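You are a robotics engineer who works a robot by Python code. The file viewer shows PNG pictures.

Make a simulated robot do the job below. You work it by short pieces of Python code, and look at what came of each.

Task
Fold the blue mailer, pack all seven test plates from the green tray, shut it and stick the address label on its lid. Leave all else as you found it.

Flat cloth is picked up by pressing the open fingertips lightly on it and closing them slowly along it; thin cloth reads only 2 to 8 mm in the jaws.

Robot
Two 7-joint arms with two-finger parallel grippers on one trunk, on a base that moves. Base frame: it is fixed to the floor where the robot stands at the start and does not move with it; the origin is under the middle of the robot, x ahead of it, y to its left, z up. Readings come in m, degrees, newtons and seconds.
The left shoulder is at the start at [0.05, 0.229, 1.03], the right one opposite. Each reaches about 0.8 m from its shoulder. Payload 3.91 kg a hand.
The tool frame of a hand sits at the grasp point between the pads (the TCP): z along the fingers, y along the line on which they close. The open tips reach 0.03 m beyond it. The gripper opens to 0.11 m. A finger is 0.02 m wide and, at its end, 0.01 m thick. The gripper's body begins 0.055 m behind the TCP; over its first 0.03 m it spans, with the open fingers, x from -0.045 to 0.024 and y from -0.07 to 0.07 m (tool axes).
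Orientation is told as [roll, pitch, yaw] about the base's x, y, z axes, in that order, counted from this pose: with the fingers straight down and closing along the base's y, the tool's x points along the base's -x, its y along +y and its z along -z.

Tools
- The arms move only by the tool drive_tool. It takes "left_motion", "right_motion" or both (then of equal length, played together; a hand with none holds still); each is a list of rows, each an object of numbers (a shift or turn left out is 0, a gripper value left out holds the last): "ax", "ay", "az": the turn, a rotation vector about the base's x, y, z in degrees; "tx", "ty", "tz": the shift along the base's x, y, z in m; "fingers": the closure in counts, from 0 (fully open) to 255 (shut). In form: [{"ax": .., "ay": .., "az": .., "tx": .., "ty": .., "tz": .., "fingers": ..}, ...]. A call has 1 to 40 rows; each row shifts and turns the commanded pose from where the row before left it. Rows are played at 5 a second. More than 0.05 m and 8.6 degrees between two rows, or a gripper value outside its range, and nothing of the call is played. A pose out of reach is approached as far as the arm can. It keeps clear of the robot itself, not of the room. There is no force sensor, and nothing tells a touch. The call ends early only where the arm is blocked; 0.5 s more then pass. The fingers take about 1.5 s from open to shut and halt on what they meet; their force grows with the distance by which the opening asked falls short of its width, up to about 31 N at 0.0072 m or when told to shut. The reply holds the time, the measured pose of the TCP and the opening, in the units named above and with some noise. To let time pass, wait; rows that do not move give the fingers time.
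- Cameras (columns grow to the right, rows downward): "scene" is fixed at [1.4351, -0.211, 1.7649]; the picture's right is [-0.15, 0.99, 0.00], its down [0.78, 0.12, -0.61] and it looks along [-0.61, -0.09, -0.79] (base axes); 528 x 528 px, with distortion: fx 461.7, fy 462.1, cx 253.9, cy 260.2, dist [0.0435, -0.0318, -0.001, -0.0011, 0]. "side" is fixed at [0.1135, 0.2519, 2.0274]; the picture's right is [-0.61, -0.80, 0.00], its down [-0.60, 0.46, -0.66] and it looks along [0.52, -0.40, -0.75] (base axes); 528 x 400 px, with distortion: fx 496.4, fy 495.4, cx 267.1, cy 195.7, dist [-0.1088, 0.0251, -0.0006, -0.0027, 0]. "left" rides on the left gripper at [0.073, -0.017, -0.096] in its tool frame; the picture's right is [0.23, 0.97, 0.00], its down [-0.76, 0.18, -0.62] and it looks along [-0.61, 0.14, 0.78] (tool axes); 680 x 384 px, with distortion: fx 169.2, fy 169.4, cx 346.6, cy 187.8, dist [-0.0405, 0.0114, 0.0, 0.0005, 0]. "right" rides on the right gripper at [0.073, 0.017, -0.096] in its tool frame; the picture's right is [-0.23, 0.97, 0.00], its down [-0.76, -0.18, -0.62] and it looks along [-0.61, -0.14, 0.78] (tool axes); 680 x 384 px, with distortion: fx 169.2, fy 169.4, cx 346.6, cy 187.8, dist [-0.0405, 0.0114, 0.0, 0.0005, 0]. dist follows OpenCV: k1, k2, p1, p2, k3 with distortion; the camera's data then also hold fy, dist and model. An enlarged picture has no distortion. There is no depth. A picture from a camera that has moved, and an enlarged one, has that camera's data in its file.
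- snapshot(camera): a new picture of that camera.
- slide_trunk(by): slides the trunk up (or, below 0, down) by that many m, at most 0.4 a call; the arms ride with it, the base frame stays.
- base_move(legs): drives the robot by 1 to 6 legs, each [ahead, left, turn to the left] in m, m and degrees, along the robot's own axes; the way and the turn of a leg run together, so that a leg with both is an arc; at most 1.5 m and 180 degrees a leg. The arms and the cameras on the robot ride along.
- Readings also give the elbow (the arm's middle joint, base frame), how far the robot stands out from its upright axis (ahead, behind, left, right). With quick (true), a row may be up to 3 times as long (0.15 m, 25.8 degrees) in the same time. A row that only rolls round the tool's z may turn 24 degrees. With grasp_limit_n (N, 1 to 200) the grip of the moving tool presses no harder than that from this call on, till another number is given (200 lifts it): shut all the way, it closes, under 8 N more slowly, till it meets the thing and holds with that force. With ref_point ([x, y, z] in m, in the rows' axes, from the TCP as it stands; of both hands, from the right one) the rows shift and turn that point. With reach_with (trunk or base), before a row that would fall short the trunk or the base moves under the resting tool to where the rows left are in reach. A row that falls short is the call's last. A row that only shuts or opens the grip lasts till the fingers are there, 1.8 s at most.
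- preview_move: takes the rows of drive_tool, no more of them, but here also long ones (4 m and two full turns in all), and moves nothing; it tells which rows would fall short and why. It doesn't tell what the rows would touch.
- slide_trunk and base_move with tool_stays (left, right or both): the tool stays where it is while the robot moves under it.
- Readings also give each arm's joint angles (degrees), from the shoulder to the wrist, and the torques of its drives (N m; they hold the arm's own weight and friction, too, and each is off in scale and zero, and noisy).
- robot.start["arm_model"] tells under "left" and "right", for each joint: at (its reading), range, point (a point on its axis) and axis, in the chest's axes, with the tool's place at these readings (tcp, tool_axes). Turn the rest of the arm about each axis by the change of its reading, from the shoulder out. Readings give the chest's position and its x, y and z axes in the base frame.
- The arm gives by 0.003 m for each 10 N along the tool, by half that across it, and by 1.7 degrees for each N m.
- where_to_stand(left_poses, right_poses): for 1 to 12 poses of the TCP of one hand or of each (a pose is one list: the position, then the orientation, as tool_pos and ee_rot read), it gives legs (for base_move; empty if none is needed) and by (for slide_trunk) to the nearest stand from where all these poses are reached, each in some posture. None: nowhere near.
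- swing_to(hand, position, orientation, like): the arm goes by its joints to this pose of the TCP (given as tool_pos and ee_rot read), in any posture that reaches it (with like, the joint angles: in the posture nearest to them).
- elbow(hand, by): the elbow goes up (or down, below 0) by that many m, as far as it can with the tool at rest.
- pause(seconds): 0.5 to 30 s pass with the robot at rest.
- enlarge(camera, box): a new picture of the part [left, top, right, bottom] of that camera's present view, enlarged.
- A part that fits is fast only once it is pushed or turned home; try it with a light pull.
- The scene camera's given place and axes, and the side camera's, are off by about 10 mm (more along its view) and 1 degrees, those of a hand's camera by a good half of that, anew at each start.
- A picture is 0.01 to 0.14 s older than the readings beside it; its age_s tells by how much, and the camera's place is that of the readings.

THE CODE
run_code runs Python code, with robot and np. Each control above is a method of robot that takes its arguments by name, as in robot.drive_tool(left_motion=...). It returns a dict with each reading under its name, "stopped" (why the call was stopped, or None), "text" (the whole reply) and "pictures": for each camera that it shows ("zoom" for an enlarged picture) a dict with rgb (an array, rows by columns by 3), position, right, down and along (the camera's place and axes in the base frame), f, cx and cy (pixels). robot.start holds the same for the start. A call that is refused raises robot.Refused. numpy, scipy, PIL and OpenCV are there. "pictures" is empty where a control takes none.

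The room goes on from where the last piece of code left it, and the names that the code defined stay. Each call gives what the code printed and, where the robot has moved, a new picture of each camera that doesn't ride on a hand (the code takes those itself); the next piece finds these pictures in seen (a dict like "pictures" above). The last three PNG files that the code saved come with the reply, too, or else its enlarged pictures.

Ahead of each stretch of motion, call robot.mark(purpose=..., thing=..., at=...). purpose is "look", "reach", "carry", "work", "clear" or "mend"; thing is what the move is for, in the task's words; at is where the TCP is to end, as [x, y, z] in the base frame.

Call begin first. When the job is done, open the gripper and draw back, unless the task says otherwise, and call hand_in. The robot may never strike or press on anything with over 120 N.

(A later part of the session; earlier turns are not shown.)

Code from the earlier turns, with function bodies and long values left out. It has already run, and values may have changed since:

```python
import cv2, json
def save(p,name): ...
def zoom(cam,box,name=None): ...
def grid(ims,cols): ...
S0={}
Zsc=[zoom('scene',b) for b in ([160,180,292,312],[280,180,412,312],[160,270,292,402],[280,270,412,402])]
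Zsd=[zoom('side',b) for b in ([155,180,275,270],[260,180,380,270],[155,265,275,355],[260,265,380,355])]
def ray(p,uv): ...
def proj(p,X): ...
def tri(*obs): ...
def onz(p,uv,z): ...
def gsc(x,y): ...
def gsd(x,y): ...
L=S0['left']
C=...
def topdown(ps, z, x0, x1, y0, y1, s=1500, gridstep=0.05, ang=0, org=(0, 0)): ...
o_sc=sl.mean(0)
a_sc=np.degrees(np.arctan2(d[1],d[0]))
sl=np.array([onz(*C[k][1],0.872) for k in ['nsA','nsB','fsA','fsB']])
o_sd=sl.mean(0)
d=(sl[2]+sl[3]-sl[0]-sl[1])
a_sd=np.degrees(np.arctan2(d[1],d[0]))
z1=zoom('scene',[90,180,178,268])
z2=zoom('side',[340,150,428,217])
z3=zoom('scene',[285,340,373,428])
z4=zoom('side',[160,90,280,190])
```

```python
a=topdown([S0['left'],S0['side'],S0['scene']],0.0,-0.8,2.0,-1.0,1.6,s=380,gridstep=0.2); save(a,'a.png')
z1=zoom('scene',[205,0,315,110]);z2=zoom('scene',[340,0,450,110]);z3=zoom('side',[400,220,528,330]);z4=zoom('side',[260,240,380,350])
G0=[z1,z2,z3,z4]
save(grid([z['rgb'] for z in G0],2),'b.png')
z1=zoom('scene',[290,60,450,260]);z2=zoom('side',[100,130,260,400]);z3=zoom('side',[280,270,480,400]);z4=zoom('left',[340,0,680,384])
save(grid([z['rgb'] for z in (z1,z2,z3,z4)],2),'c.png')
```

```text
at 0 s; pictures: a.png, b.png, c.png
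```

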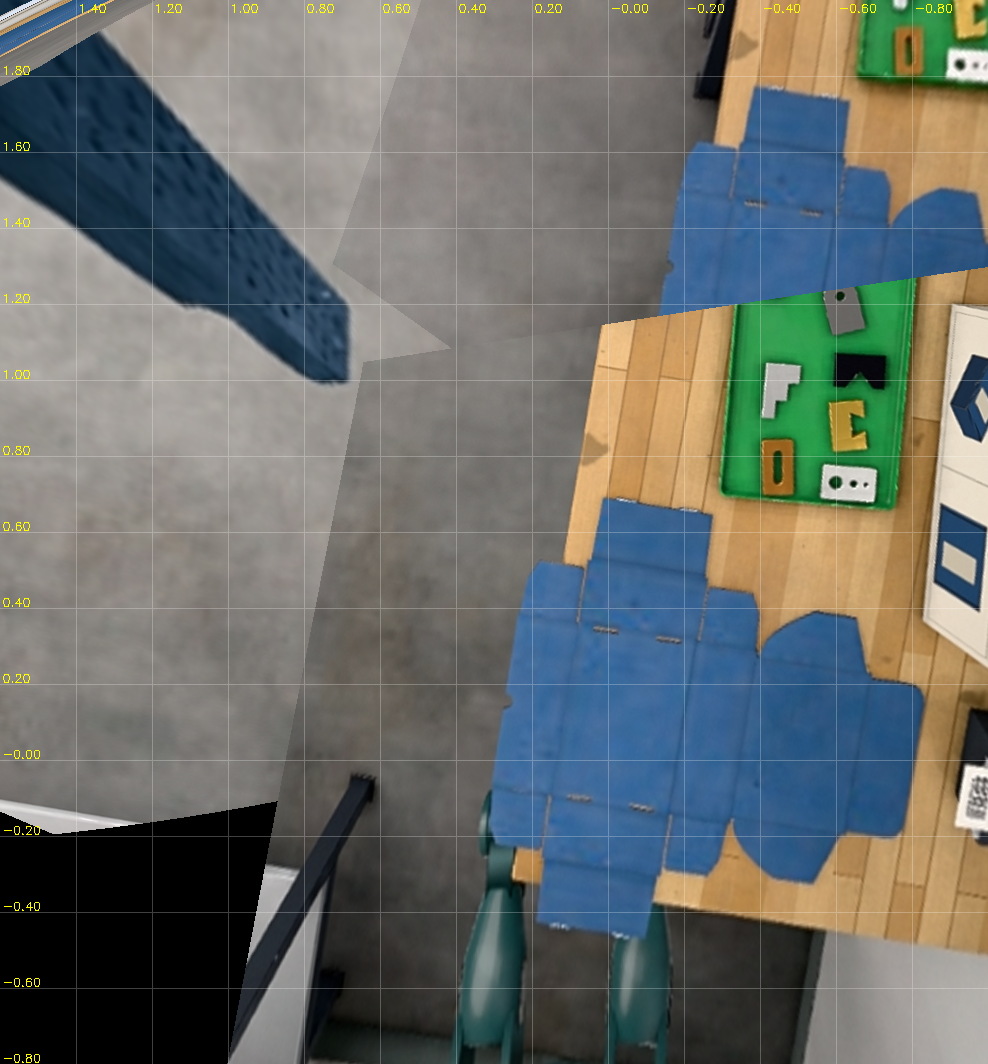

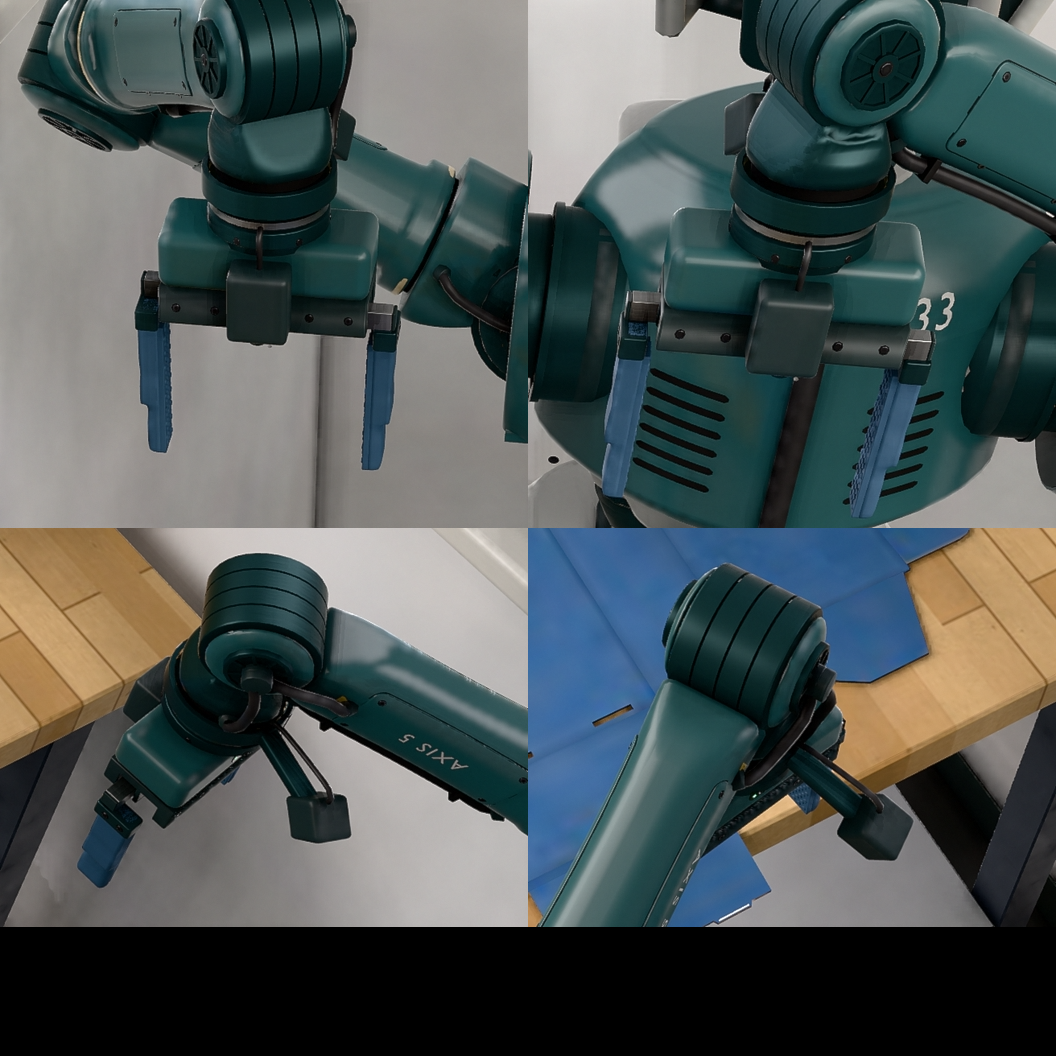

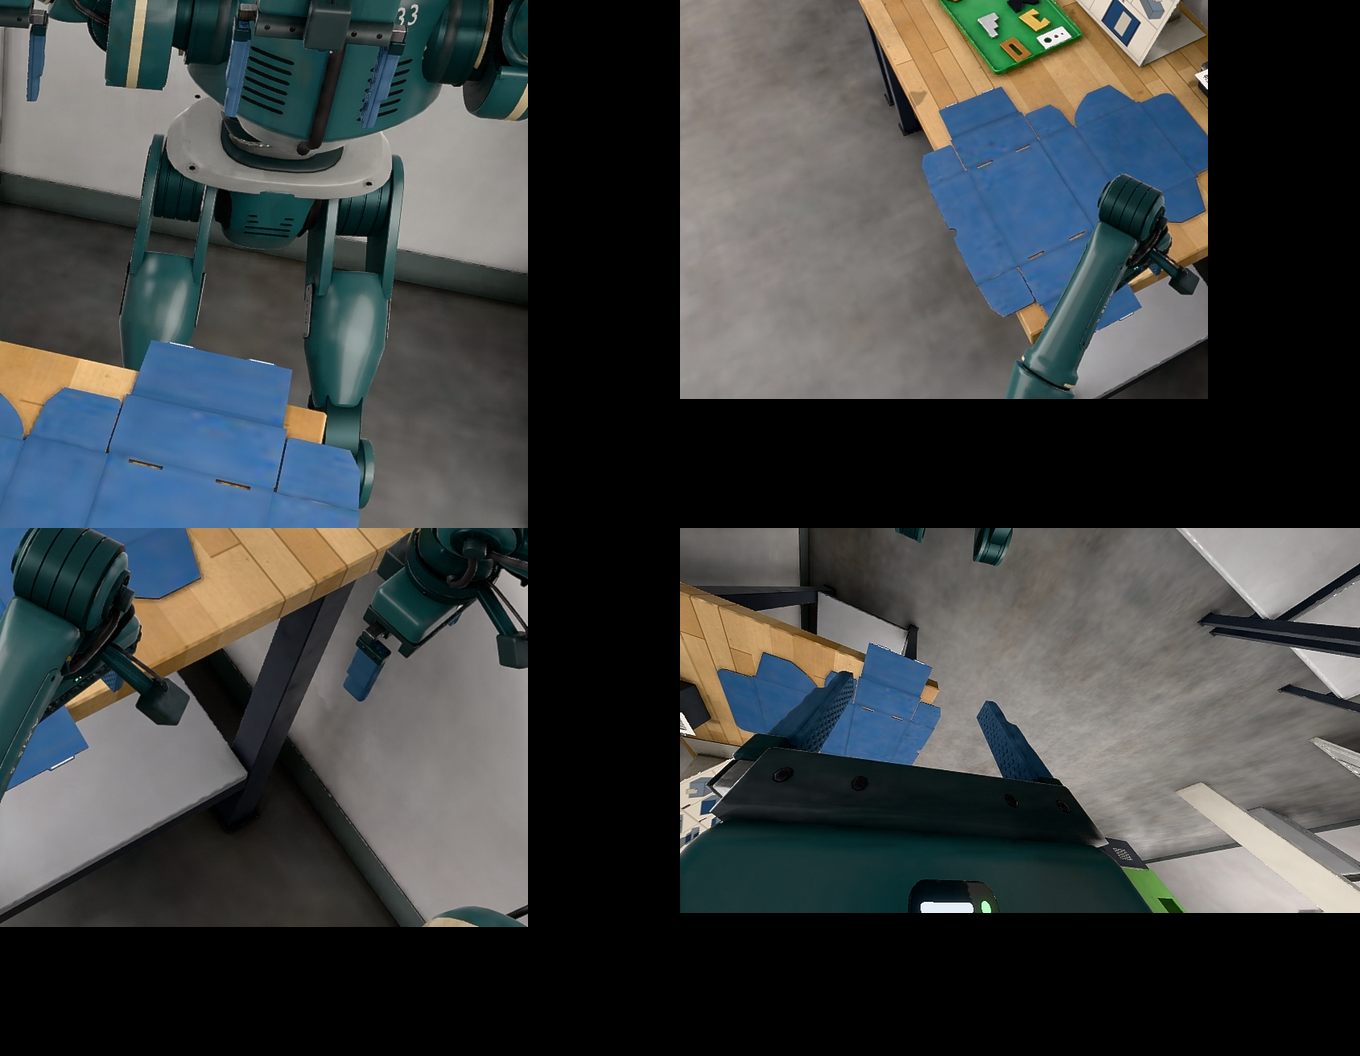

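```python
from scipy.spatial.transform import Rotation as Rot, Slerp
from scipy.optimize import least_squares
zl=z4
for n,uv in dict(l1=(525,92),l2=(533,104),l3=(603,162),tleg=(231,101),tleg2=(143,66),footL=(310,33),footR=(233,12)).items(): print(n,onz(zl,uv,0.0))
print('side far legs',onz(z2,(225,133),0),onz(z2,(208,103),0))
AM=robot.start['arm_model']
R0=np.diag([-1.,1,-1])
def Rrpy(rpy): return Rot.from_euler('xyz',rpy,degrees=True).as_matrix()@R0
def rpy(R): return Rot.from_matrix(R@R0.T).as_euler('xyz',degrees=True)
def rotm(ax,deg):
    ax=np.array(ax,float); ax=ax/np.linalg.norm(ax); t=np.radians(deg)
    K=np.array([[0,-ax[2],ax[1]],[ax[2],0,-ax[0]],[-ax[1],ax[0],0]])
    return np.eye(3)+np.sin(t)*K+(1-np.cos(t))*K@K
def fk(h,q):
    m=AM[h];R=np.eye(3);t=np.zeros(3);pts=[];axs=[]
    for i in range(7):
        p=np.array(m['point'][i]);a=np.array(m['axis'][i])
        pts.append(R@p+t);axs.append(R@a)
        Ri=rotm(a,q[i]-m['at'][i]); t=R@(p-Ri@p)+t; R=R@Ri
    return R@np.array(m['tcp'])+t, R@np.array(m['tool_axes']).T, np.array(pts), np.array(axs)
def ik(h,p,R,q0,it=60,wc=0.0):
    rg=np.array(AM[h]['range']);q=np.array(q0,float);mid=rg.mean(1);half=(rg[:,1]-rg[:,0])/2
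    for k in range(it):
        pp,RR,pts,axs=fk(h,q)
        e=np.r_[p-pp,0.2*Rot.from_matrix(R@RR.T).as_rotvec()]
        J=np.r_[np.cross(axs,pp-pts).T,0.2*axs.T]
        Ji=J.T@np.linalg.inv(J@J.T+1e-4*np.eye(6))
        g=-((q-mid)/half)**5*wc*(k<it-10)
        dq=Ji@e+(np.eye(7)-Ji@J)@g
        dq=dq/max(1,np.abs(dq).max()/0.3)
        q=np.clip(q+np.degrees(dq),rg[:,0],rg[:,1])
        if wc==0 and np.linalg.norm(e)<1e-4: break
    return q,np.linalg.norm(e),np.min(np.minimum(q-rg[:,0],rg[:,1]-q))
for h in AM:
    p,R,pts,axs=fk(h,np.zeros(7)); print(h,p,R,pts,axs,sep='\n')
# gripper boxes in the tool frame
def gboxes(g,h):
    s=-1 if h=='left' else 1; a=g/2
    B=[]
    for k in (1,-1):
        B+= [((-.01,.01),sorted((k*a,k*(a+.010))),(0.0,.03)),((-.01,.01),sorted((k*a,k*(a+.014))),(-.045,0.0)),((-.012,.012),sorted((k*a,k*(a+.015))),(-.07,-.045))]
    B+=[((-.024,.024),(-.055,.055),(-.105,-.055)),((-.045,-.024),(-.016,.016),(-.10,-.055)),((-.033,.033),(-.033,.033),(-.16,-.105)),((-.04,.04),(-.04,.04),(-.23,-.15)),((.063,.098),(s*.018-.016,s*.018+.016),(-.125,-.09))]
    return B
def drawbox(im,p,pos,R,b,col=(255,0,0)):
    c=np.array([[x,y,z] for x in b[0] for y in b[1] for z in b[2]])@R.T+pos
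    if ((c-p['position'])@p['along']).min()<0.01: return
    uv=proj(p,c)
    for i in range(8):
        for j in (1,2,4):
            if not i&j: cv2.line(im,tuple(np.round(uv[i]).astype(int).tolist()),tuple(np.round(uv[i|j]).astype(int).tolist()),col,1)
st=robot.start
ims=[]
for p in G0:
    im=p['rgb'].copy()
    for h in AM:
        for b in gboxes(.11,h): drawbox(im,p,np.array(st[h+'_tool_pos']),Rrpy(st[h+'_ee_rot']),b)
    ims.append(im)
save(grid(ims,2),'a.png')
```

```text
l1 [0.0832 1.8098 0.    ]
l2 [0.1235 1.9566 0.    ]
l3 [0.3151 3.1432 0.    ]
tleg [ 0.5801 -0.0858  0.    ]
tleg2 [ 0.5131 -0.6498  0.    ]
footL [0.1458 0.2767 0.    ]
footR [ 0.1641 -0.1578  0.    ]
side far legs [ 1.751  -0.2357  0.    ] [ 1.9164 -0.2541  0.    ]
left
[ 0.0499  0.229  -0.8   ]
[[-1.     -0.     -0.    ]
 [-0.      1.     -0.0001]
 [ 0.     -0.0001 -1.    ]]
[[ 0.05    0.1646  0.    ]
 [ 0.05    0.229   0.    ]
 [ 0.05    0.229  -0.093 ]
 [ 0.07    0.2289 -0.31  ]
 [ 0.05    0.229  -0.4059]
 [ 0.0499  0.2289 -0.61  ]
 [ 0.05    0.2289 -0.665 ]]
[[ 0.     -1.      0.    ]
 [ 1.      0.     -0.0001]
 [ 0.0001 -0.      1.    ]
 [ 0.     -1.      0.    ]
 [-0.      0.      1.    ]
 [-0.0001 -1.      0.0001]
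 [ 0.      0.0001  1.    ]]
right
[ 0.0498 -0.2289 -0.8001]
[[-1.     -0.0001 -0.0002]
 [-0.0001  1.      0.0001]
 [ 0.0002  0.0001 -1.    ]]
[[ 0.05   -0.1646  0.    ]
 [ 0.05   -0.229   0.    ]
 [ 0.05   -0.2291 -0.093 ]
 [ 0.0699 -0.229  -0.31  ]
 [ 0.05   -0.229  -0.4061]
 [ 0.0498 -0.2289 -0.6101]
 [ 0.0498 -0.2289 -0.6651]]
[[ 0.     -1.      0.    ]
 [-1.      0.      0.    ]
 [-0.0001 -0.0001 -1.0001]
 [-0.     -1.     -0.    ]
 [-0.0001  0.     -1.    ]
 [ 0.0001 -1.     -0.0001]
 [-0.0002  0.0001 -1.    ]]
at 0 s; pictures: a.png
```

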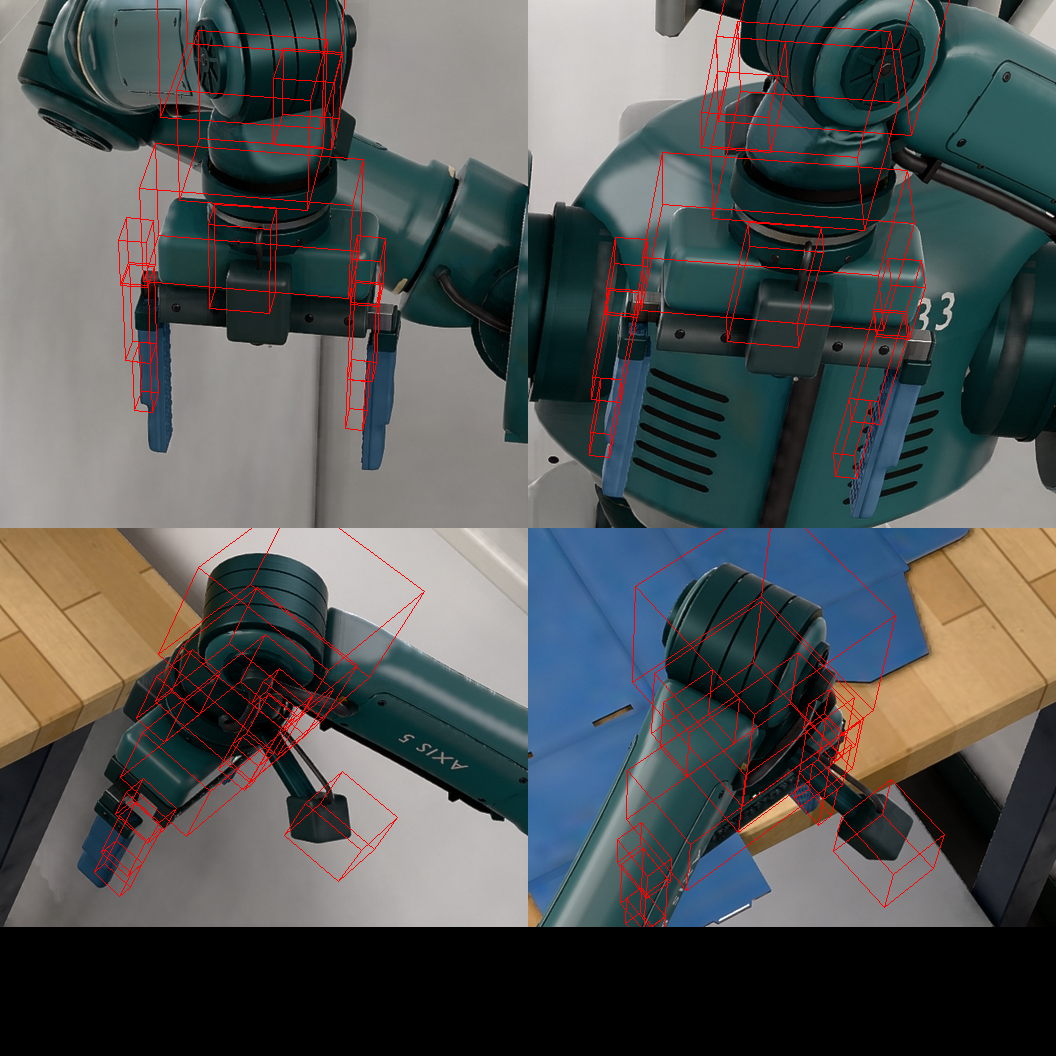

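```python
def twist(dx,dy,turn):
    t=np.radians(turn)
    if abs(t)<1e-6: return [float(dx),float(dy),0.0]
    k=np.sin(t/2)/(t/2); c,s=np.cos(-t/2),np.sin(-t/2)
    return [float((c*dx-s*dy)/k),float((s*dx+c*dy)/k),float(turn)]
def show(r,keys=None):
    print('stopped:',r['stopped'],'t',r['time_s'])
    for h in ('left','right'):
        print(h,r[h+'_tool_pos'],r[h+'_ee_rot'],r[h+'_finger_gap'],'q',r[h+'_joint angles'])
    print('base',r['robot x, y, heading'],'chest',r['chest position'])
# sharp start views kept for calibration
ZL0=[zoom('left',b) for b in ([230,90,400,200],[130,100,300,210],[380,150,470,230])]
ZR0=[zoom('right',b) for b in ([400,110,560,210],[230,140,330,220])]
robot.mark(purpose='reach',thing='blue mailer',at=[0.64,-0.08,1.16])
r=robot.base_move(legs=[twist(0.32,0.33,-35)]); show(r); print(twist(0.32,0.33,-35)); print(r['text'])
S1={c:robot.snapshot(camera=c)['pictures'][c] for c in ('left','right')}; st1=r
save(cv2.resize(grid([S1['left']['rgb'],S1['right']['rgb']],1),None,fx=1.5,fy=1.5,interpolation=cv2.INTER_CUBIC),'a.png')
```

```text
stopped: None t 4.3
left [0.6282, 0.0557, 1.1581] [0.0, -0.1, -34.4] 0.1099 q [125.9, -5.8, -79.2, 53.0, -63.1, 115.2, -111.7]
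right [0.3611, -0.1392, 1.088] [0.0, 0.0, -34.3] 0.1099 q [3.7, 112.9, 30.4, 110.4, -54.4, 110.6, -147.4]
base [0.322, 0.3406, -34.4] chest [0.3246, 0.3404, 1.031]
[0.20919395800343807, 0.417412245489859, -35.0]
time_s: 4.3
left_tool_pos: [0.6282, 0.0557, 1.1581]
left_ee_rot: [0.0, -0.1, -34.4]
left_finger_gap: 0.1099
left_joint angles: [125.9, -5.8, -79.2, 53.0, -63.1, 115.2, -111.7]
left_joint torques: [13.02, 3.63, 4.66, -2.94, 0.01, 0.12, -0.03]
left_elbow: [0.6718, 0.3227, 1.2124]
right_tool_pos: [0.3611, -0.1392, 1.088]
right_ee_rot: [0.0, 0.0, -34.3]
right_finger_gap: 0.1099
right_joint angles: [3.7, 112.9, 30.4, 110.4, -54.4, 110.6, -147.4]
right_joint torques: [4.42, 8.39, 4.7, -2.58, -0.08, -0.12, -0.01]
right_elbow: [0.082, -0.1156, 1.1608]
trunk travel left (down, up): [-0.25, 0.253]
robot x, y, heading: [0.322, 0.3406, -34.4]
stands out: [0.457, 0.295, 0.295, 0.582]
chest position: [0.3246, 0.3404, 1.031]
chest axes: [[0.8254, -0.5646, -0.0001], [0.5646, 0.8254, 0.0002], [0.0, -0.0002, 1.0]]
at 4 s; pictures: scene, side, a.png
```

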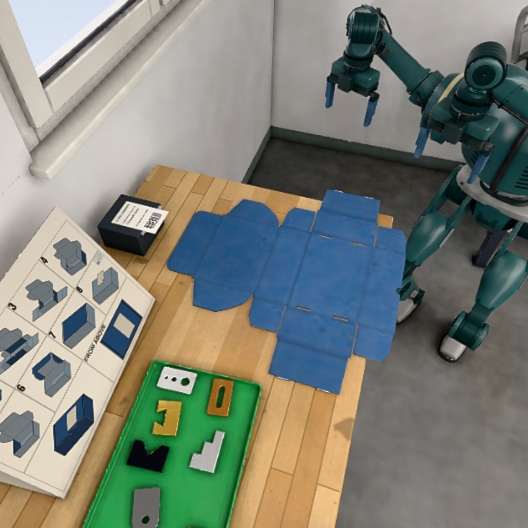

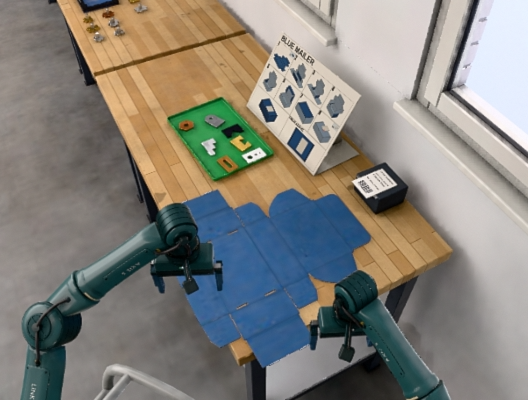

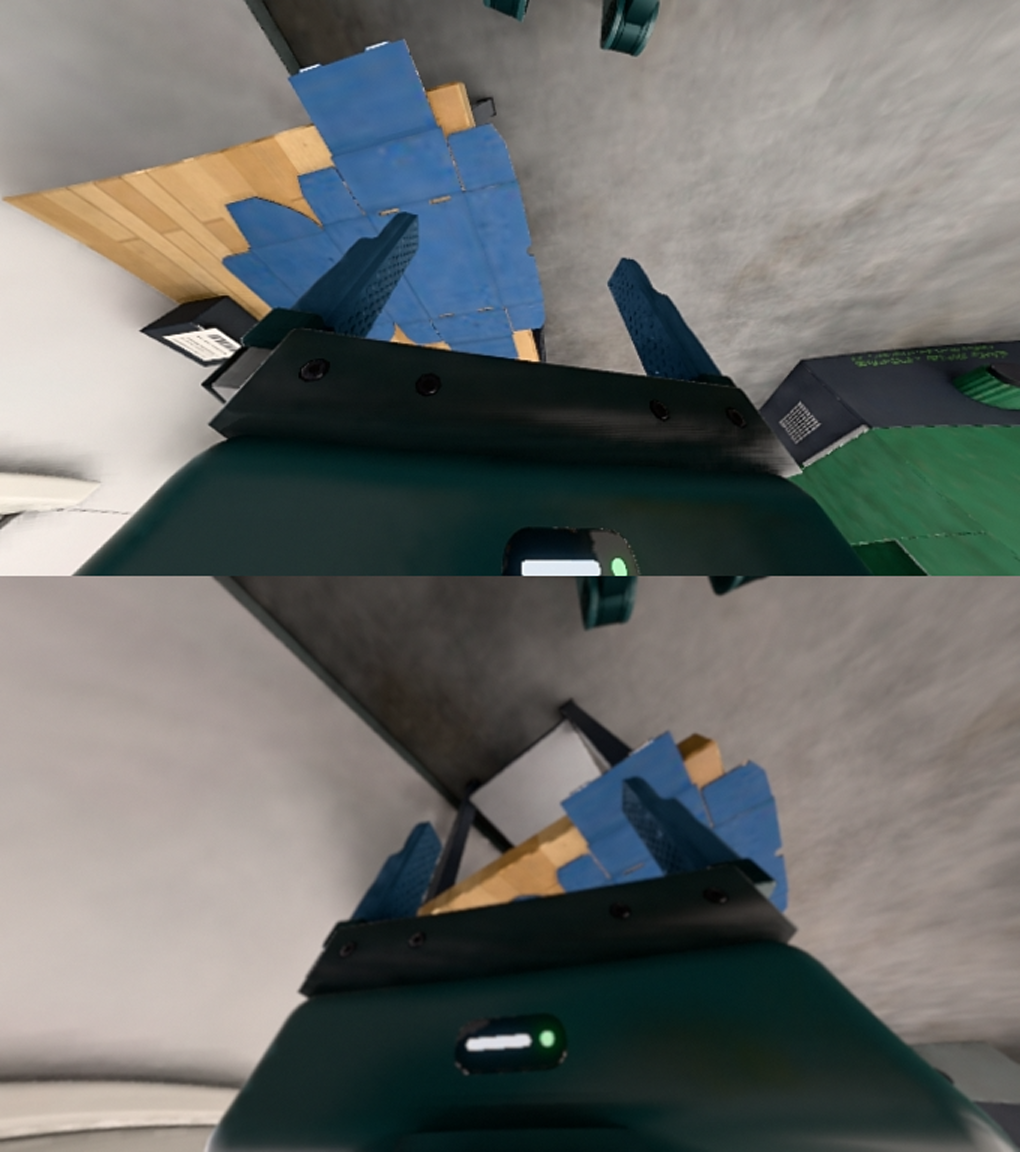

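```python
print(onz(S1['left'],(805/1.5,360/1.5),0),onz(S0['left'],(853/1.6,497/1.6),0))
ZL1=[zoom('left',b) for b in ([170,15,370,135],[190,110,390,245],[130,100,300,210])]
ZR1=[zoom('right',b) for b in ([360,90,540,220],)]
G1=[zoom('scene',[310,40,400,130]),zoom('scene',[400,100,495,195]),zoom('side',[140,235,240,310]),zoom('side',[295,285,395,360])]
save(grid([z['rgb'] for z in G1],2),'a.png')
save(grid([z['rgb'] for z in ZL1+ZR1],2),'b.png')
save(grid([z['rgb'] for z in ZL0+ZR0[:1]],2),'c.png')
```

```text
[3.2263 1.74   0.    ] [3.9919 5.4188 0.    ]
at 4 s; pictures: a.png, b.png, c.png
```

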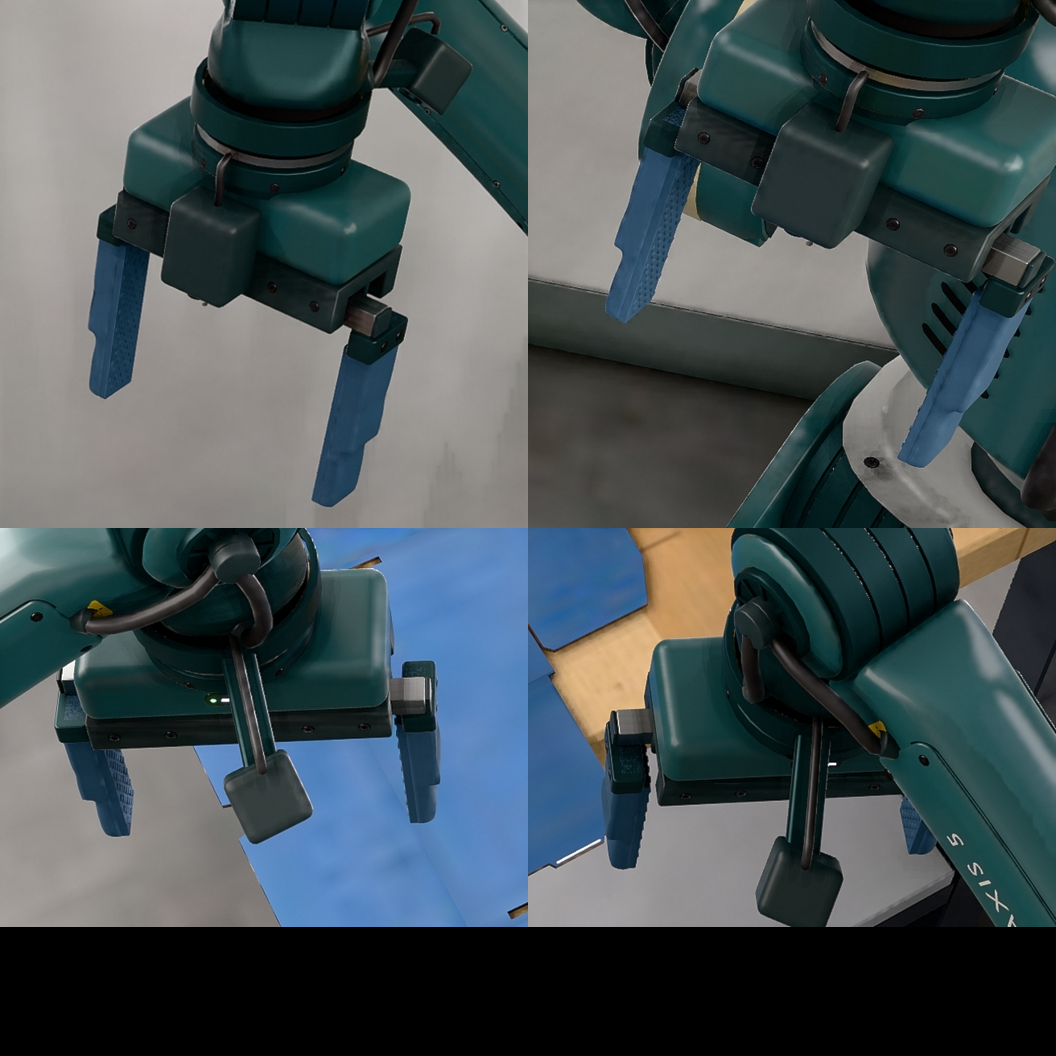

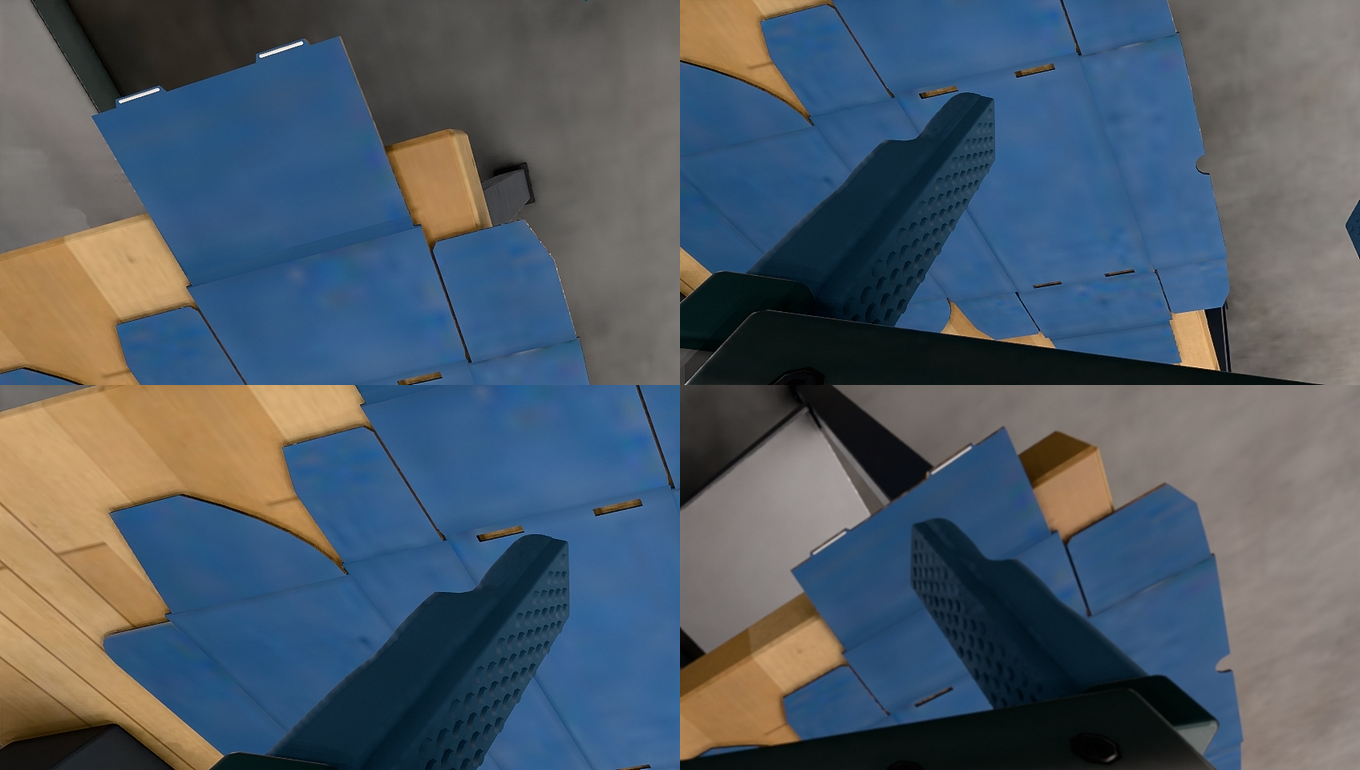

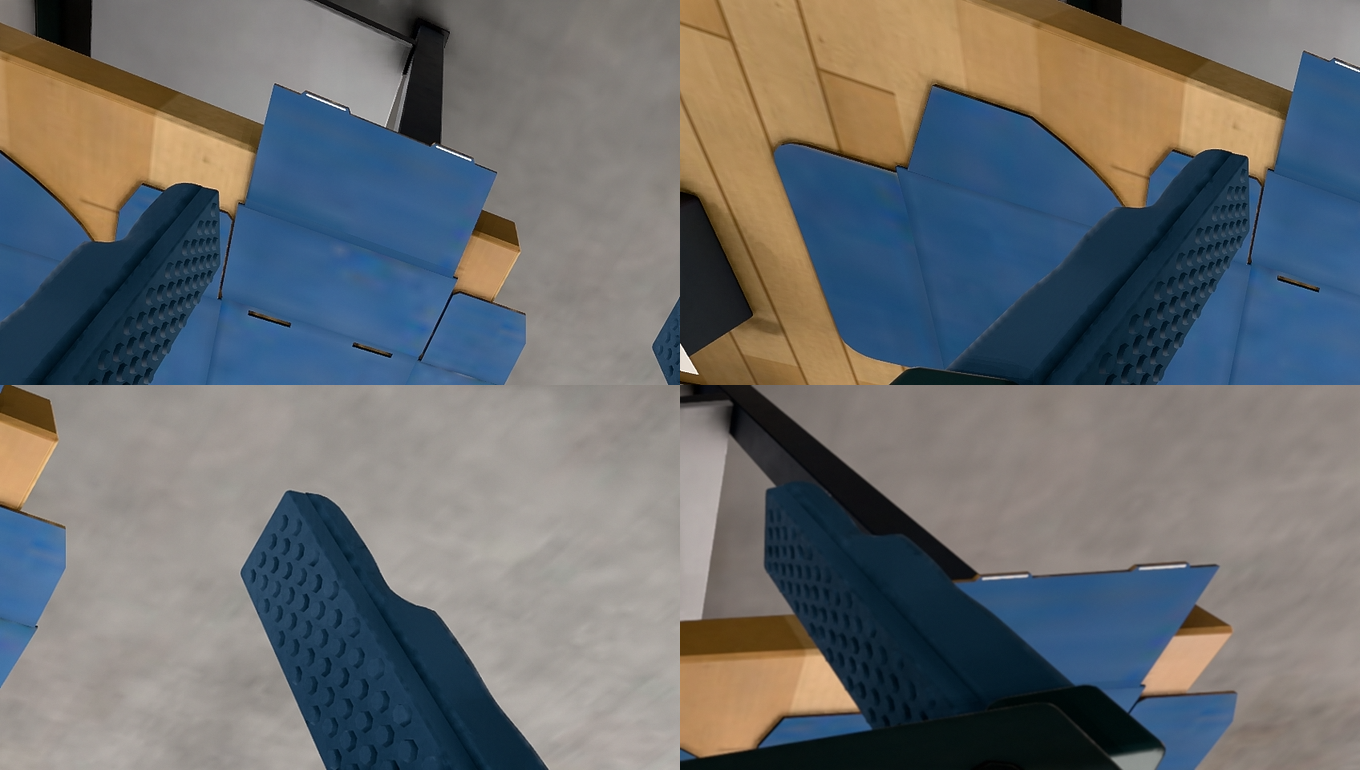

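```python
def goto_base(x,y,hd,st):
    bx,by=st['chest position'][:2]; ax=np.array(st['chest axes'][0]); h=np.arctan2(ax[1],ax[0])
    dx,dy=x-bx,y-by
    return twist(np.cos(h)*dx+np.sin(h)*dy,-np.sin(h)*dx+np.cos(h)*dy,hd-np.degrees(h))
leg=goto_base(0.701,0.310,-99,r);print(leg)
r=robot.base_move(legs=[leg]); show(r); print(r['stands out']); st2=r
S2={c:robot.snapshot(camera=c)['pictures'][c] for c in ('left','right')}
save(cv2.resize(grid([S2['left']['rgb'],S2['right']['rgb']],1),None,fx=1.5,fy=1.5,interpolation=cv2.INTER_CUBIC),'a.png')
```

```text
[0.1866183078974327, 0.35200308250782814, -64.62662362792756]
stopped: None t 8.1
left [0.5609, -0.0889, 1.1595] [0.0, 0.0, -100.6] 0.1099 q [125.9, -5.8, -79.2, 53.0, -63.1, 115.2, -111.7]
right [0.2751, 0.0784, 1.0875] [0.0, 0.0, -100.5] 0.1099 q [3.7, 112.9, 30.4, 110.4, -54.4, 110.6, -147.4]
base [0.6983, 0.3036, -100.6] chest [0.6984, 0.3041, 1.0291]
[0.457, 0.295, 0.295, 0.582]
at 8 s; pictures: scene, side, a.png
```

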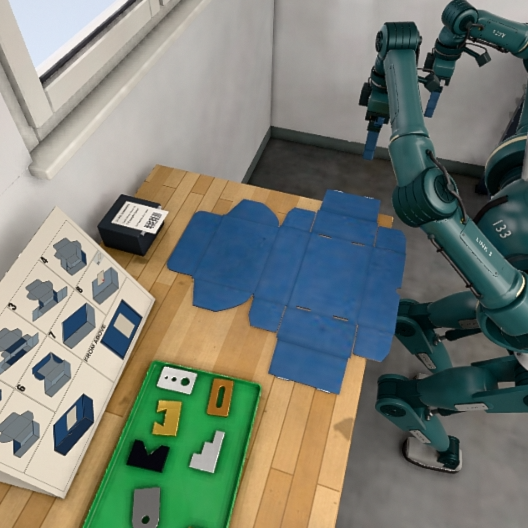

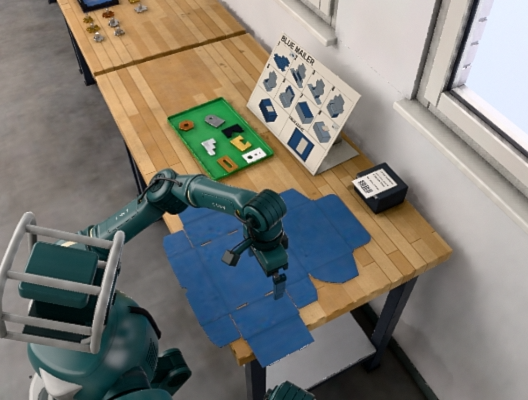

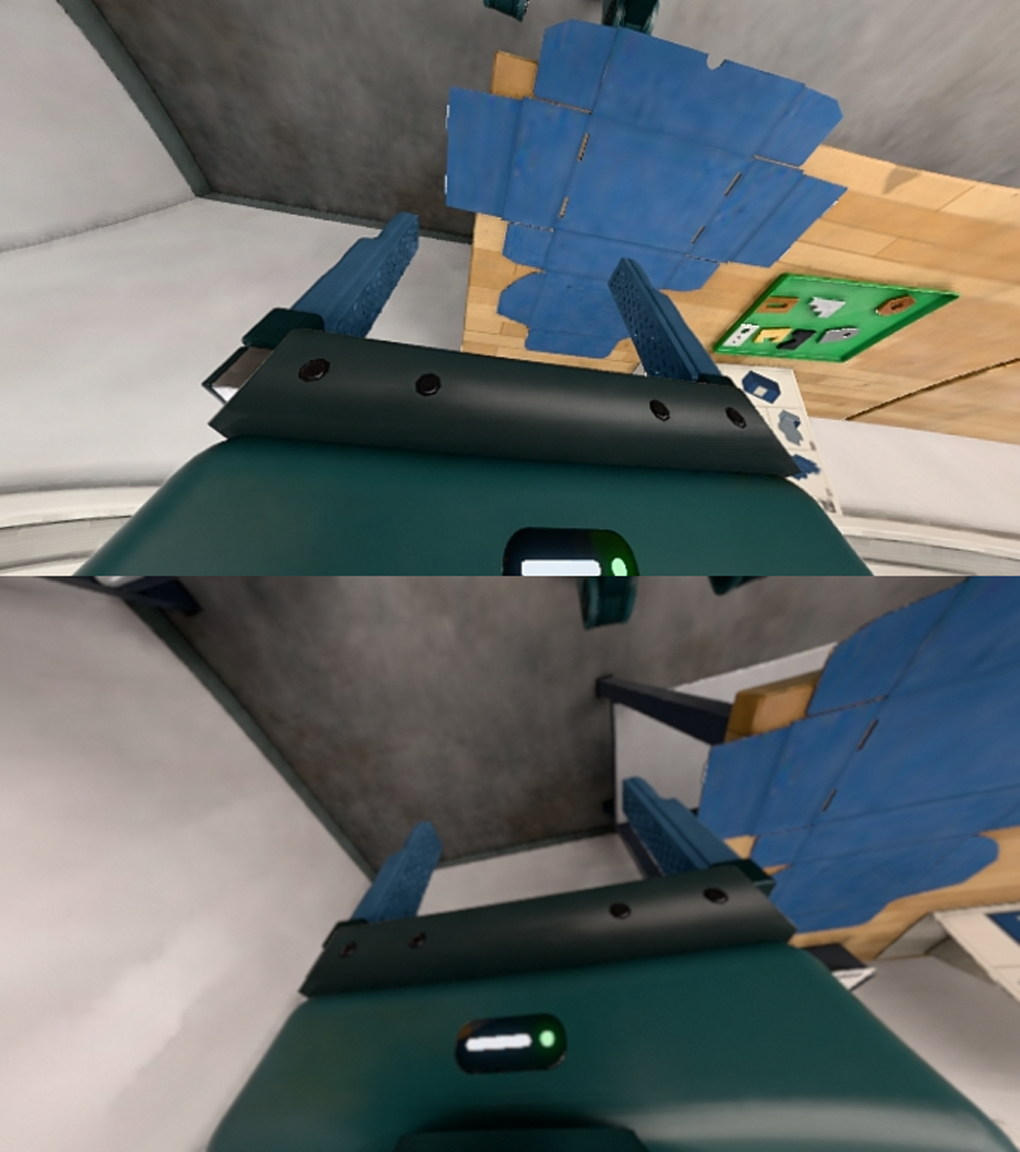

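```python
ZL2=[zoom('left',b) for b in ([280,10,460,150],[420,20,600,160],[280,120,500,250])]
ZR2=[zoom('right',b) for b in ([450,40,640,200],)]
G2=[zoom('scene',[340,85,428,173]),zoom('scene',[395,45,483,133]),zoom('side',[230,240,318,310])]
save(grid([z['rgb'] for z in G2]+[ZR0[1]['rgb']],2),'a.png')
save(grid([z['rgb'] for z in ZL2+ZR2],2),'b.png')
```

```text
at 8 s; pictures: a.png, b.png
```

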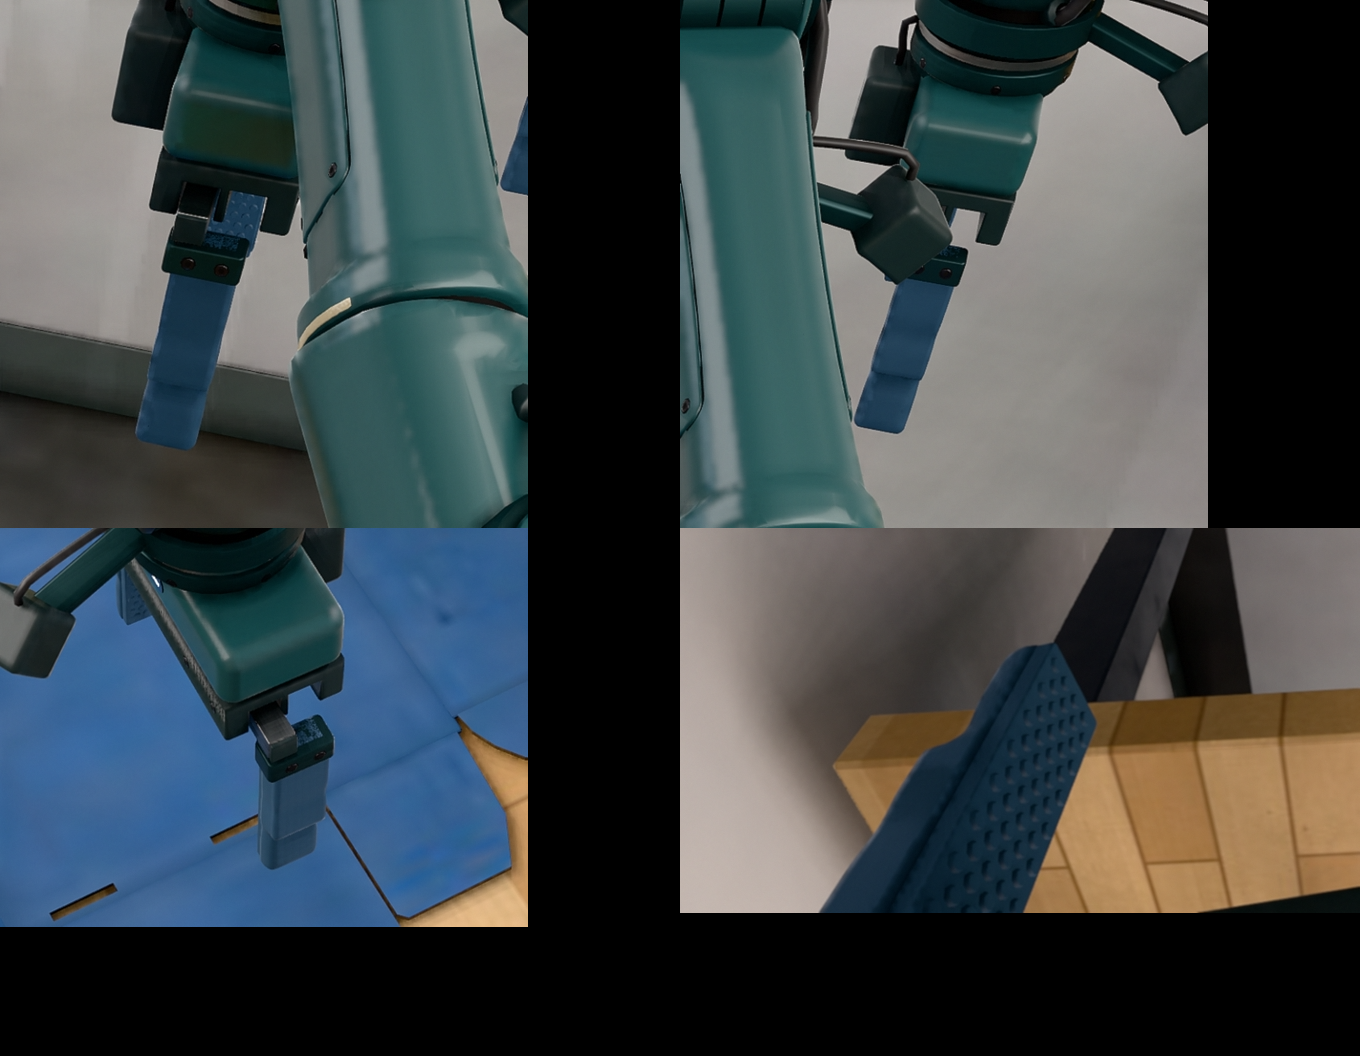

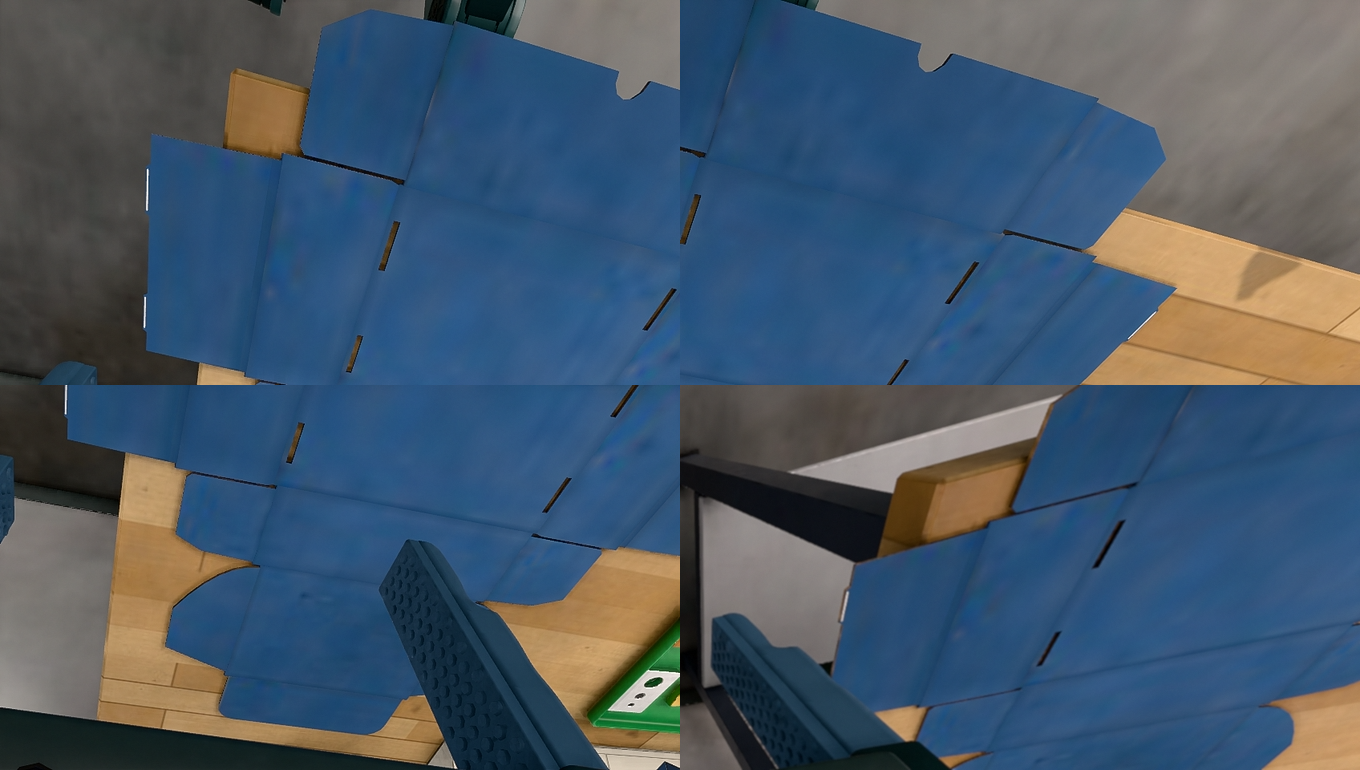

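```python
OBS=[]  # (cam, picture, uv, name or world point)
def add(cam,p,**kw):
    for k,uv in kw.items(): OBS.append((cam,p,np.array(uv,float),k))
def addh(cam,p,st,h,pt,uv): OBS.append((cam,p,np.array(uv,float),np.array(st[h+'_tool_pos'])+Rrpy(st[h+'_ee_rot'])@np.array(pt)))
def addself(h,p,pt,uv):
    Rc=np.array([p['right'],p['down'],p['along']]).T
    p0=robot.start['pictures'][h]; Rc0=np.array([p0['right'],p0['down'],p0['along']]).T
    s=-1 if h=='left' else 1
    Rct=Rrpy(robot.start[h+'_ee_rot']).T@Rc0
    OBS.append((h,p,np.array(uv,float),p['position']+Rc@Rct.T@(np.array(pt)-np.array([0.073,0.017*s,-0.096]))))
for k,o in C.items():
    add('scene',o[0][0],**{k:o[0][1]}); add('side',o[1][0],**{k:o[1][1]})
for k,o in dict(nearflapB=gsc(928,82),snA=gsc(652,206),snB=gsc(904,265),sfB=gsc(838,747),fwfar=gsc(985,785)).items(): add('scene',o[0],**{k:o[1]})
for k,o in dict(snB=gsd(329,612),sfB=gsd(169,295)).items(): add('side',o[0],**{k:o[1]})
add('left',ZL0[0],nearflapA=(275,84),nearflapB=(497,172),nsA=(269,318),nsB=(372,350),snA=(220,298),snB=(421,359))
add('left',ZL0[1],dustnear=(254,85),nsA=(618,284),nearflapA=(624,51)); add('left',ZL0[2],fwnear=(37,241))
add('right',ZR0[0],nearflapB=(539,180))
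add('left',ZL1[0],nearflapA=(93,116),nearflapB=(341,37),nsB=(420,378),snB=(469,361),fwnear=(579,338))
add('left',ZL1[1],nsA=(258,92),nsB=(355,70),fsA=(367,285),fsB=(440,273),fwnear=(499,33),snA=(212,96),snB=(400,54))
add('left',ZL1[2],dustnear=(110,128),nsA=(500,149),nsB=(618,122))
add('right',ZR1[0],nearflapA=(112,185),nearflapB=(324,42),nsA=(254,312),fwnear=(534,168),snB=(409,230))
add('left',ZL2[0],nearflapB=(152,134),nearflapA=(146,350),nsB=(389,246),nsA=(354,354),fsB=(660,309),fwnear=(456,21),snB=(403,182))
add('left',ZL2[1],fsB=(282,283),farflapB=(496,289),fwfar=(419,98),sfB=(324,232))
add('left',ZL2[2],nsA=(295,58),fsA=(557,110),dustnear=(165,261),nearflapA=(68,53))
add('right',ZR2[0],nsB=(429,159),nsA=(369,264),nearflapB=(175,177),snB=(456,100))
addself('left',ZL0[0],(.01,-.055,.03),(219,190));addself('left',ZL0[0],(-.01,-.055,.03),(220,263))
addself('left',ZL0[2],(.01,.055,.03),(290,105));addself('left',ZL0[2],(-.01,.055,.03),(241,186))
addself('right',ZR0[0],(.01,.055,.03),(86,105));addself('right',ZR0[0],(-.01,.055,.03),(85,182))
addself('right',ZR0[1],(.01,-.055,.03),(376,115));addself('right',ZR0[1],(-.01,-.055,.03),(416,193))
st0=robot.start
addh('scene',G0[0],st0,'right',(-.01,-.06,.03),(158,451));addh('scene',G0[0],st0,'right',(-.01,.06,.03),(371,469))
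addh('scene',G0[1],st0,'left',(-.01,-.06,.03),(84,496));addh('scene',G0[1],st0,'left',(-.01,.06,.03),(333,517))
addh('scene',G1[0],st1,'right',(-.01,-.055,.03),(105,398));addh('scene',G1[0],st1,'right',(.01,-.055,.03),(131,381));addh('scene',G1[0],st1,'right',(-.01,.055,.03),(312,501))
addh('scene',G1[1],st1,'left',(-.01,-.055,.03),(98,323));addh('scene',G1[1],st1,'left',(.01,-.055,.03),(124,299));addh('scene',G1[1],st1,'left',(-.01,.055,.03),(370,459))
addh('side',G1[2],st1,'left',(.01,.055,.03),(131,306));addh('side',G1[2],st1,'left',(.01,-.055,.03),(410,294));addh('side',G1[3],st1,'right',(.01,.055,.03),(108,339))
addh('scene',G2[0],st2,'left',(0,.0645,.0295),(164,445));addh('scene',G2[1],st2,'right',(0,.0645,.0295),(198,430));addh('side',G2[2],st2,'left',(0,-.0645,.0295),(290,334))
CAMS=['scene','side','left','right']
def corr(p,d):
    Rc=np.array([p['right'],p['down'],p['along']]).T
    U,_,Vt=np.linalg.svd(Rc);Rc=U@Vt
    R2=Rc@Rot.from_rotvec(d[3:]).as_matrix()
    q=dict(p);q['position']=p['position']+Rc@d[:3];q['right'],q['down'],q['along']=R2.T
    return q
def bundle():
    names=sorted({o[3] for o in OBS if isinstance(o[3],str)})
    X0=[]
    for n in names:
        o=[o for o in OBS if isinstance(o[3],str) and o[3]==n][0]; X0.append(onz(o[1],o[2],0.872))
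    def res(x,verbose=False):
        D=x[:24].reshape(4,6);z=x[24];P=dict(zip(names,x[25:].reshape(-1,3)));r=[]
        for cam,p,uv,n in OBS:
            q=corr(p,D[CAMS.index(cam)]);X=P[n] if isinstance(n,str) else n
            dist=(X-q['position'])@q['along']
            e=(proj(q,X)[0]-uv)/p['f']*dist
            sig=0.0007 if isinstance(n,str) else (0.0004 if cam in('left','right') else 0.001)
            r+=list(e/sig)
            if verbose and np.abs(e).max()>0.0013: print(cam,n,e*1000)
        for i in range(4):
            r+=list(D[i,:3]/(0.010 if i<2 else 0.006))+list(D[i,3:]/np.radians(1 if i<2 else .6))
        for n in names:
            if not n.startswith('_'): r.append((P[n][2]-z)/(0.002 if n.startswith(('nearflap','fw')) else 0.0004))
        return np.array(r)
    s=least_squares(res,np.r_[np.zeros(24),0.872,np.ravel(X0)],loss='soft_l1',f_scale=2,x_scale=0.01)
    res(s.x,True); cov=np.linalg.inv(s.jac.T@s.jac)
    print('rms',np.sqrt(np.mean(s.fun**2)),'z',s.x[24],'+-',np.sqrt(cov[24,24]))
    return dict(zip(CAMS,s.x[:24].reshape(4,6))),dict(zip(names,s.x[25:].reshape(-1,3))),s.x[24]
DC,PB,ZB=bundle()
for c in DC: print(c,DC[c][:3]*1000,np.degrees(DC[c][3:]))
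for n in PB: print(n,PB[n])
```

```text
scene dustnear [1.3047 0.4487]
scene fwnear [-0.1437  1.7182]
left dustnear [-1.4318  0.0045]
right nearflapB [ 1.6937 -1.0694]
right fwnear [1.8895 1.2161]
right snB [1.4814 0.3146]
scene [ 0.3106 -0.3156  1.0578] [-1.3582 -0.0586]
scene [ 0.4206 -0.1234  1.1286] [ 1.5342 -0.3632]
scene [ 0.4004 -0.0994  1.058 ] [-1.6001 -1.739 ]
scene [0.6676 0.0954 1.1281] [-1.584  -1.0775]
side [ 0.3838 -0.0881  1.058 ] [ 1.0193 -1.3709]
scene [0.3385 0.0666 1.058 ] [-0.2091 -1.6507]
side [ 0.4975 -0.077   1.13  ] [ 0.271  -3.0553]
rms 0.8703856333647715 z 0.8793971082380708 +- 0.0006088771231198862
scene [-13.7264  -0.4769   0.3791] [0.901  0.1766 0.1326]
side [ -1.5351  -4.3377 -19.4348] [-0.2317  0.3475  0.0478]
left [-1.2627 -2.2811  5.3547] [0.4465 0.1461 0.371 ]
right [-3.5369  3.5036 -1.5606] [-0.3302  0.2689  0.0201]
dustfar [ 0.8843 -0.4465  0.8793]
dustnear [ 0.5249 -0.388   0.879 ]
farflapA [ 1.0231 -0.2557  0.8793]
farflapB [ 1.046  -0.1111  0.8794]
fsA [ 0.8565 -0.1968  0.8795]
fsB [ 0.8699 -0.1134  0.8795]
fwfar [0.8925 0.0031 0.8787]
fwnear [0.6585 0.0401 0.8789]
nearflapA [ 0.4531 -0.163   0.8791]
nearflapB [ 0.4767 -0.0185  0.8784]
nsA [ 0.6299 -0.1601  0.8798]
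nsB [ 0.6433 -0.0769  0.8796]
sfB [ 0.8807 -0.076   0.8794]
snA [ 0.6187 -0.1975  0.8794]
snB [ 0.6449 -0.0375  0.8793]
at 8 s; pictures: none, as the robot has not moved
```

```python
def cz(cam,box,name=None): 
    p=corr(zoom(cam,box),DC[cam])
    if name: save(p,name)
    return p
def snap(cam): return corr(robot.snapshot(camera=cam)['pictures'][cam],DC[cam])
sl=np.array([PB[k] for k in ['nsA','nsB','fsA','fsB']]);O=sl.mean(0);d=sl[2]+sl[3]-sl[0]-sl[1]+PB['farflapA']+PB['farflapB']-PB['nearflapA']-PB['nearflapB']
YAW=np.degrees(np.arctan2(d[1],d[0]))-90; print(O,YAW)
RT=rotm([0,0,1],YAW)
for n in PB: print(n,RT.T@(PB[n]-O))
Zc=[corr(p,DC['scene']) for p in [S0['scene']]+Zsc]
im=topdown(Zc,ZB,-0.18,0.42,-0.31,0.31,s=2000,gridstep=0.02,ang=YAW,org=O[:2]); save(im,'a.png')
zz=[cz('scene',b) for b in ([268,355,312,399],[190,285,234,329])]+[cz('left',[285,50,345,100])]
save(grid([z['rgb'] for z in zz],2),'b.png')
```

```text
[ 0.7499 -0.1368  0.8796] -99.22518388650691
dustfar [ 0.2842  0.1824 -0.0003]
dustnear [ 0.284  -0.1818 -0.0006]
farflapA [ 0.0736  0.2887 -0.0003]
farflapB [-0.0728  0.2881 -0.0002]
fsA [ 0.0422  0.1148 -0.0001]
fsB [-0.0423  0.1147 -0.0001]
fwfar [-0.1609  0.1183 -0.0009]
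fwnear [-0.16   -0.1186 -0.0007]
nearflapA [ 0.0735 -0.2887 -0.0005]
nearflapB [-0.073  -0.2887 -0.0012]
nsA [ 0.0422 -0.1147  0.0002]
nsB [-0.0421 -0.1148  0.    ]
sfB [-0.0809  0.1194 -0.0002]
snA [ 0.0809 -0.1198 -0.0002]
snB [-0.0811 -0.1196 -0.0003]
at 8 s; pictures: a.png, b.png
```

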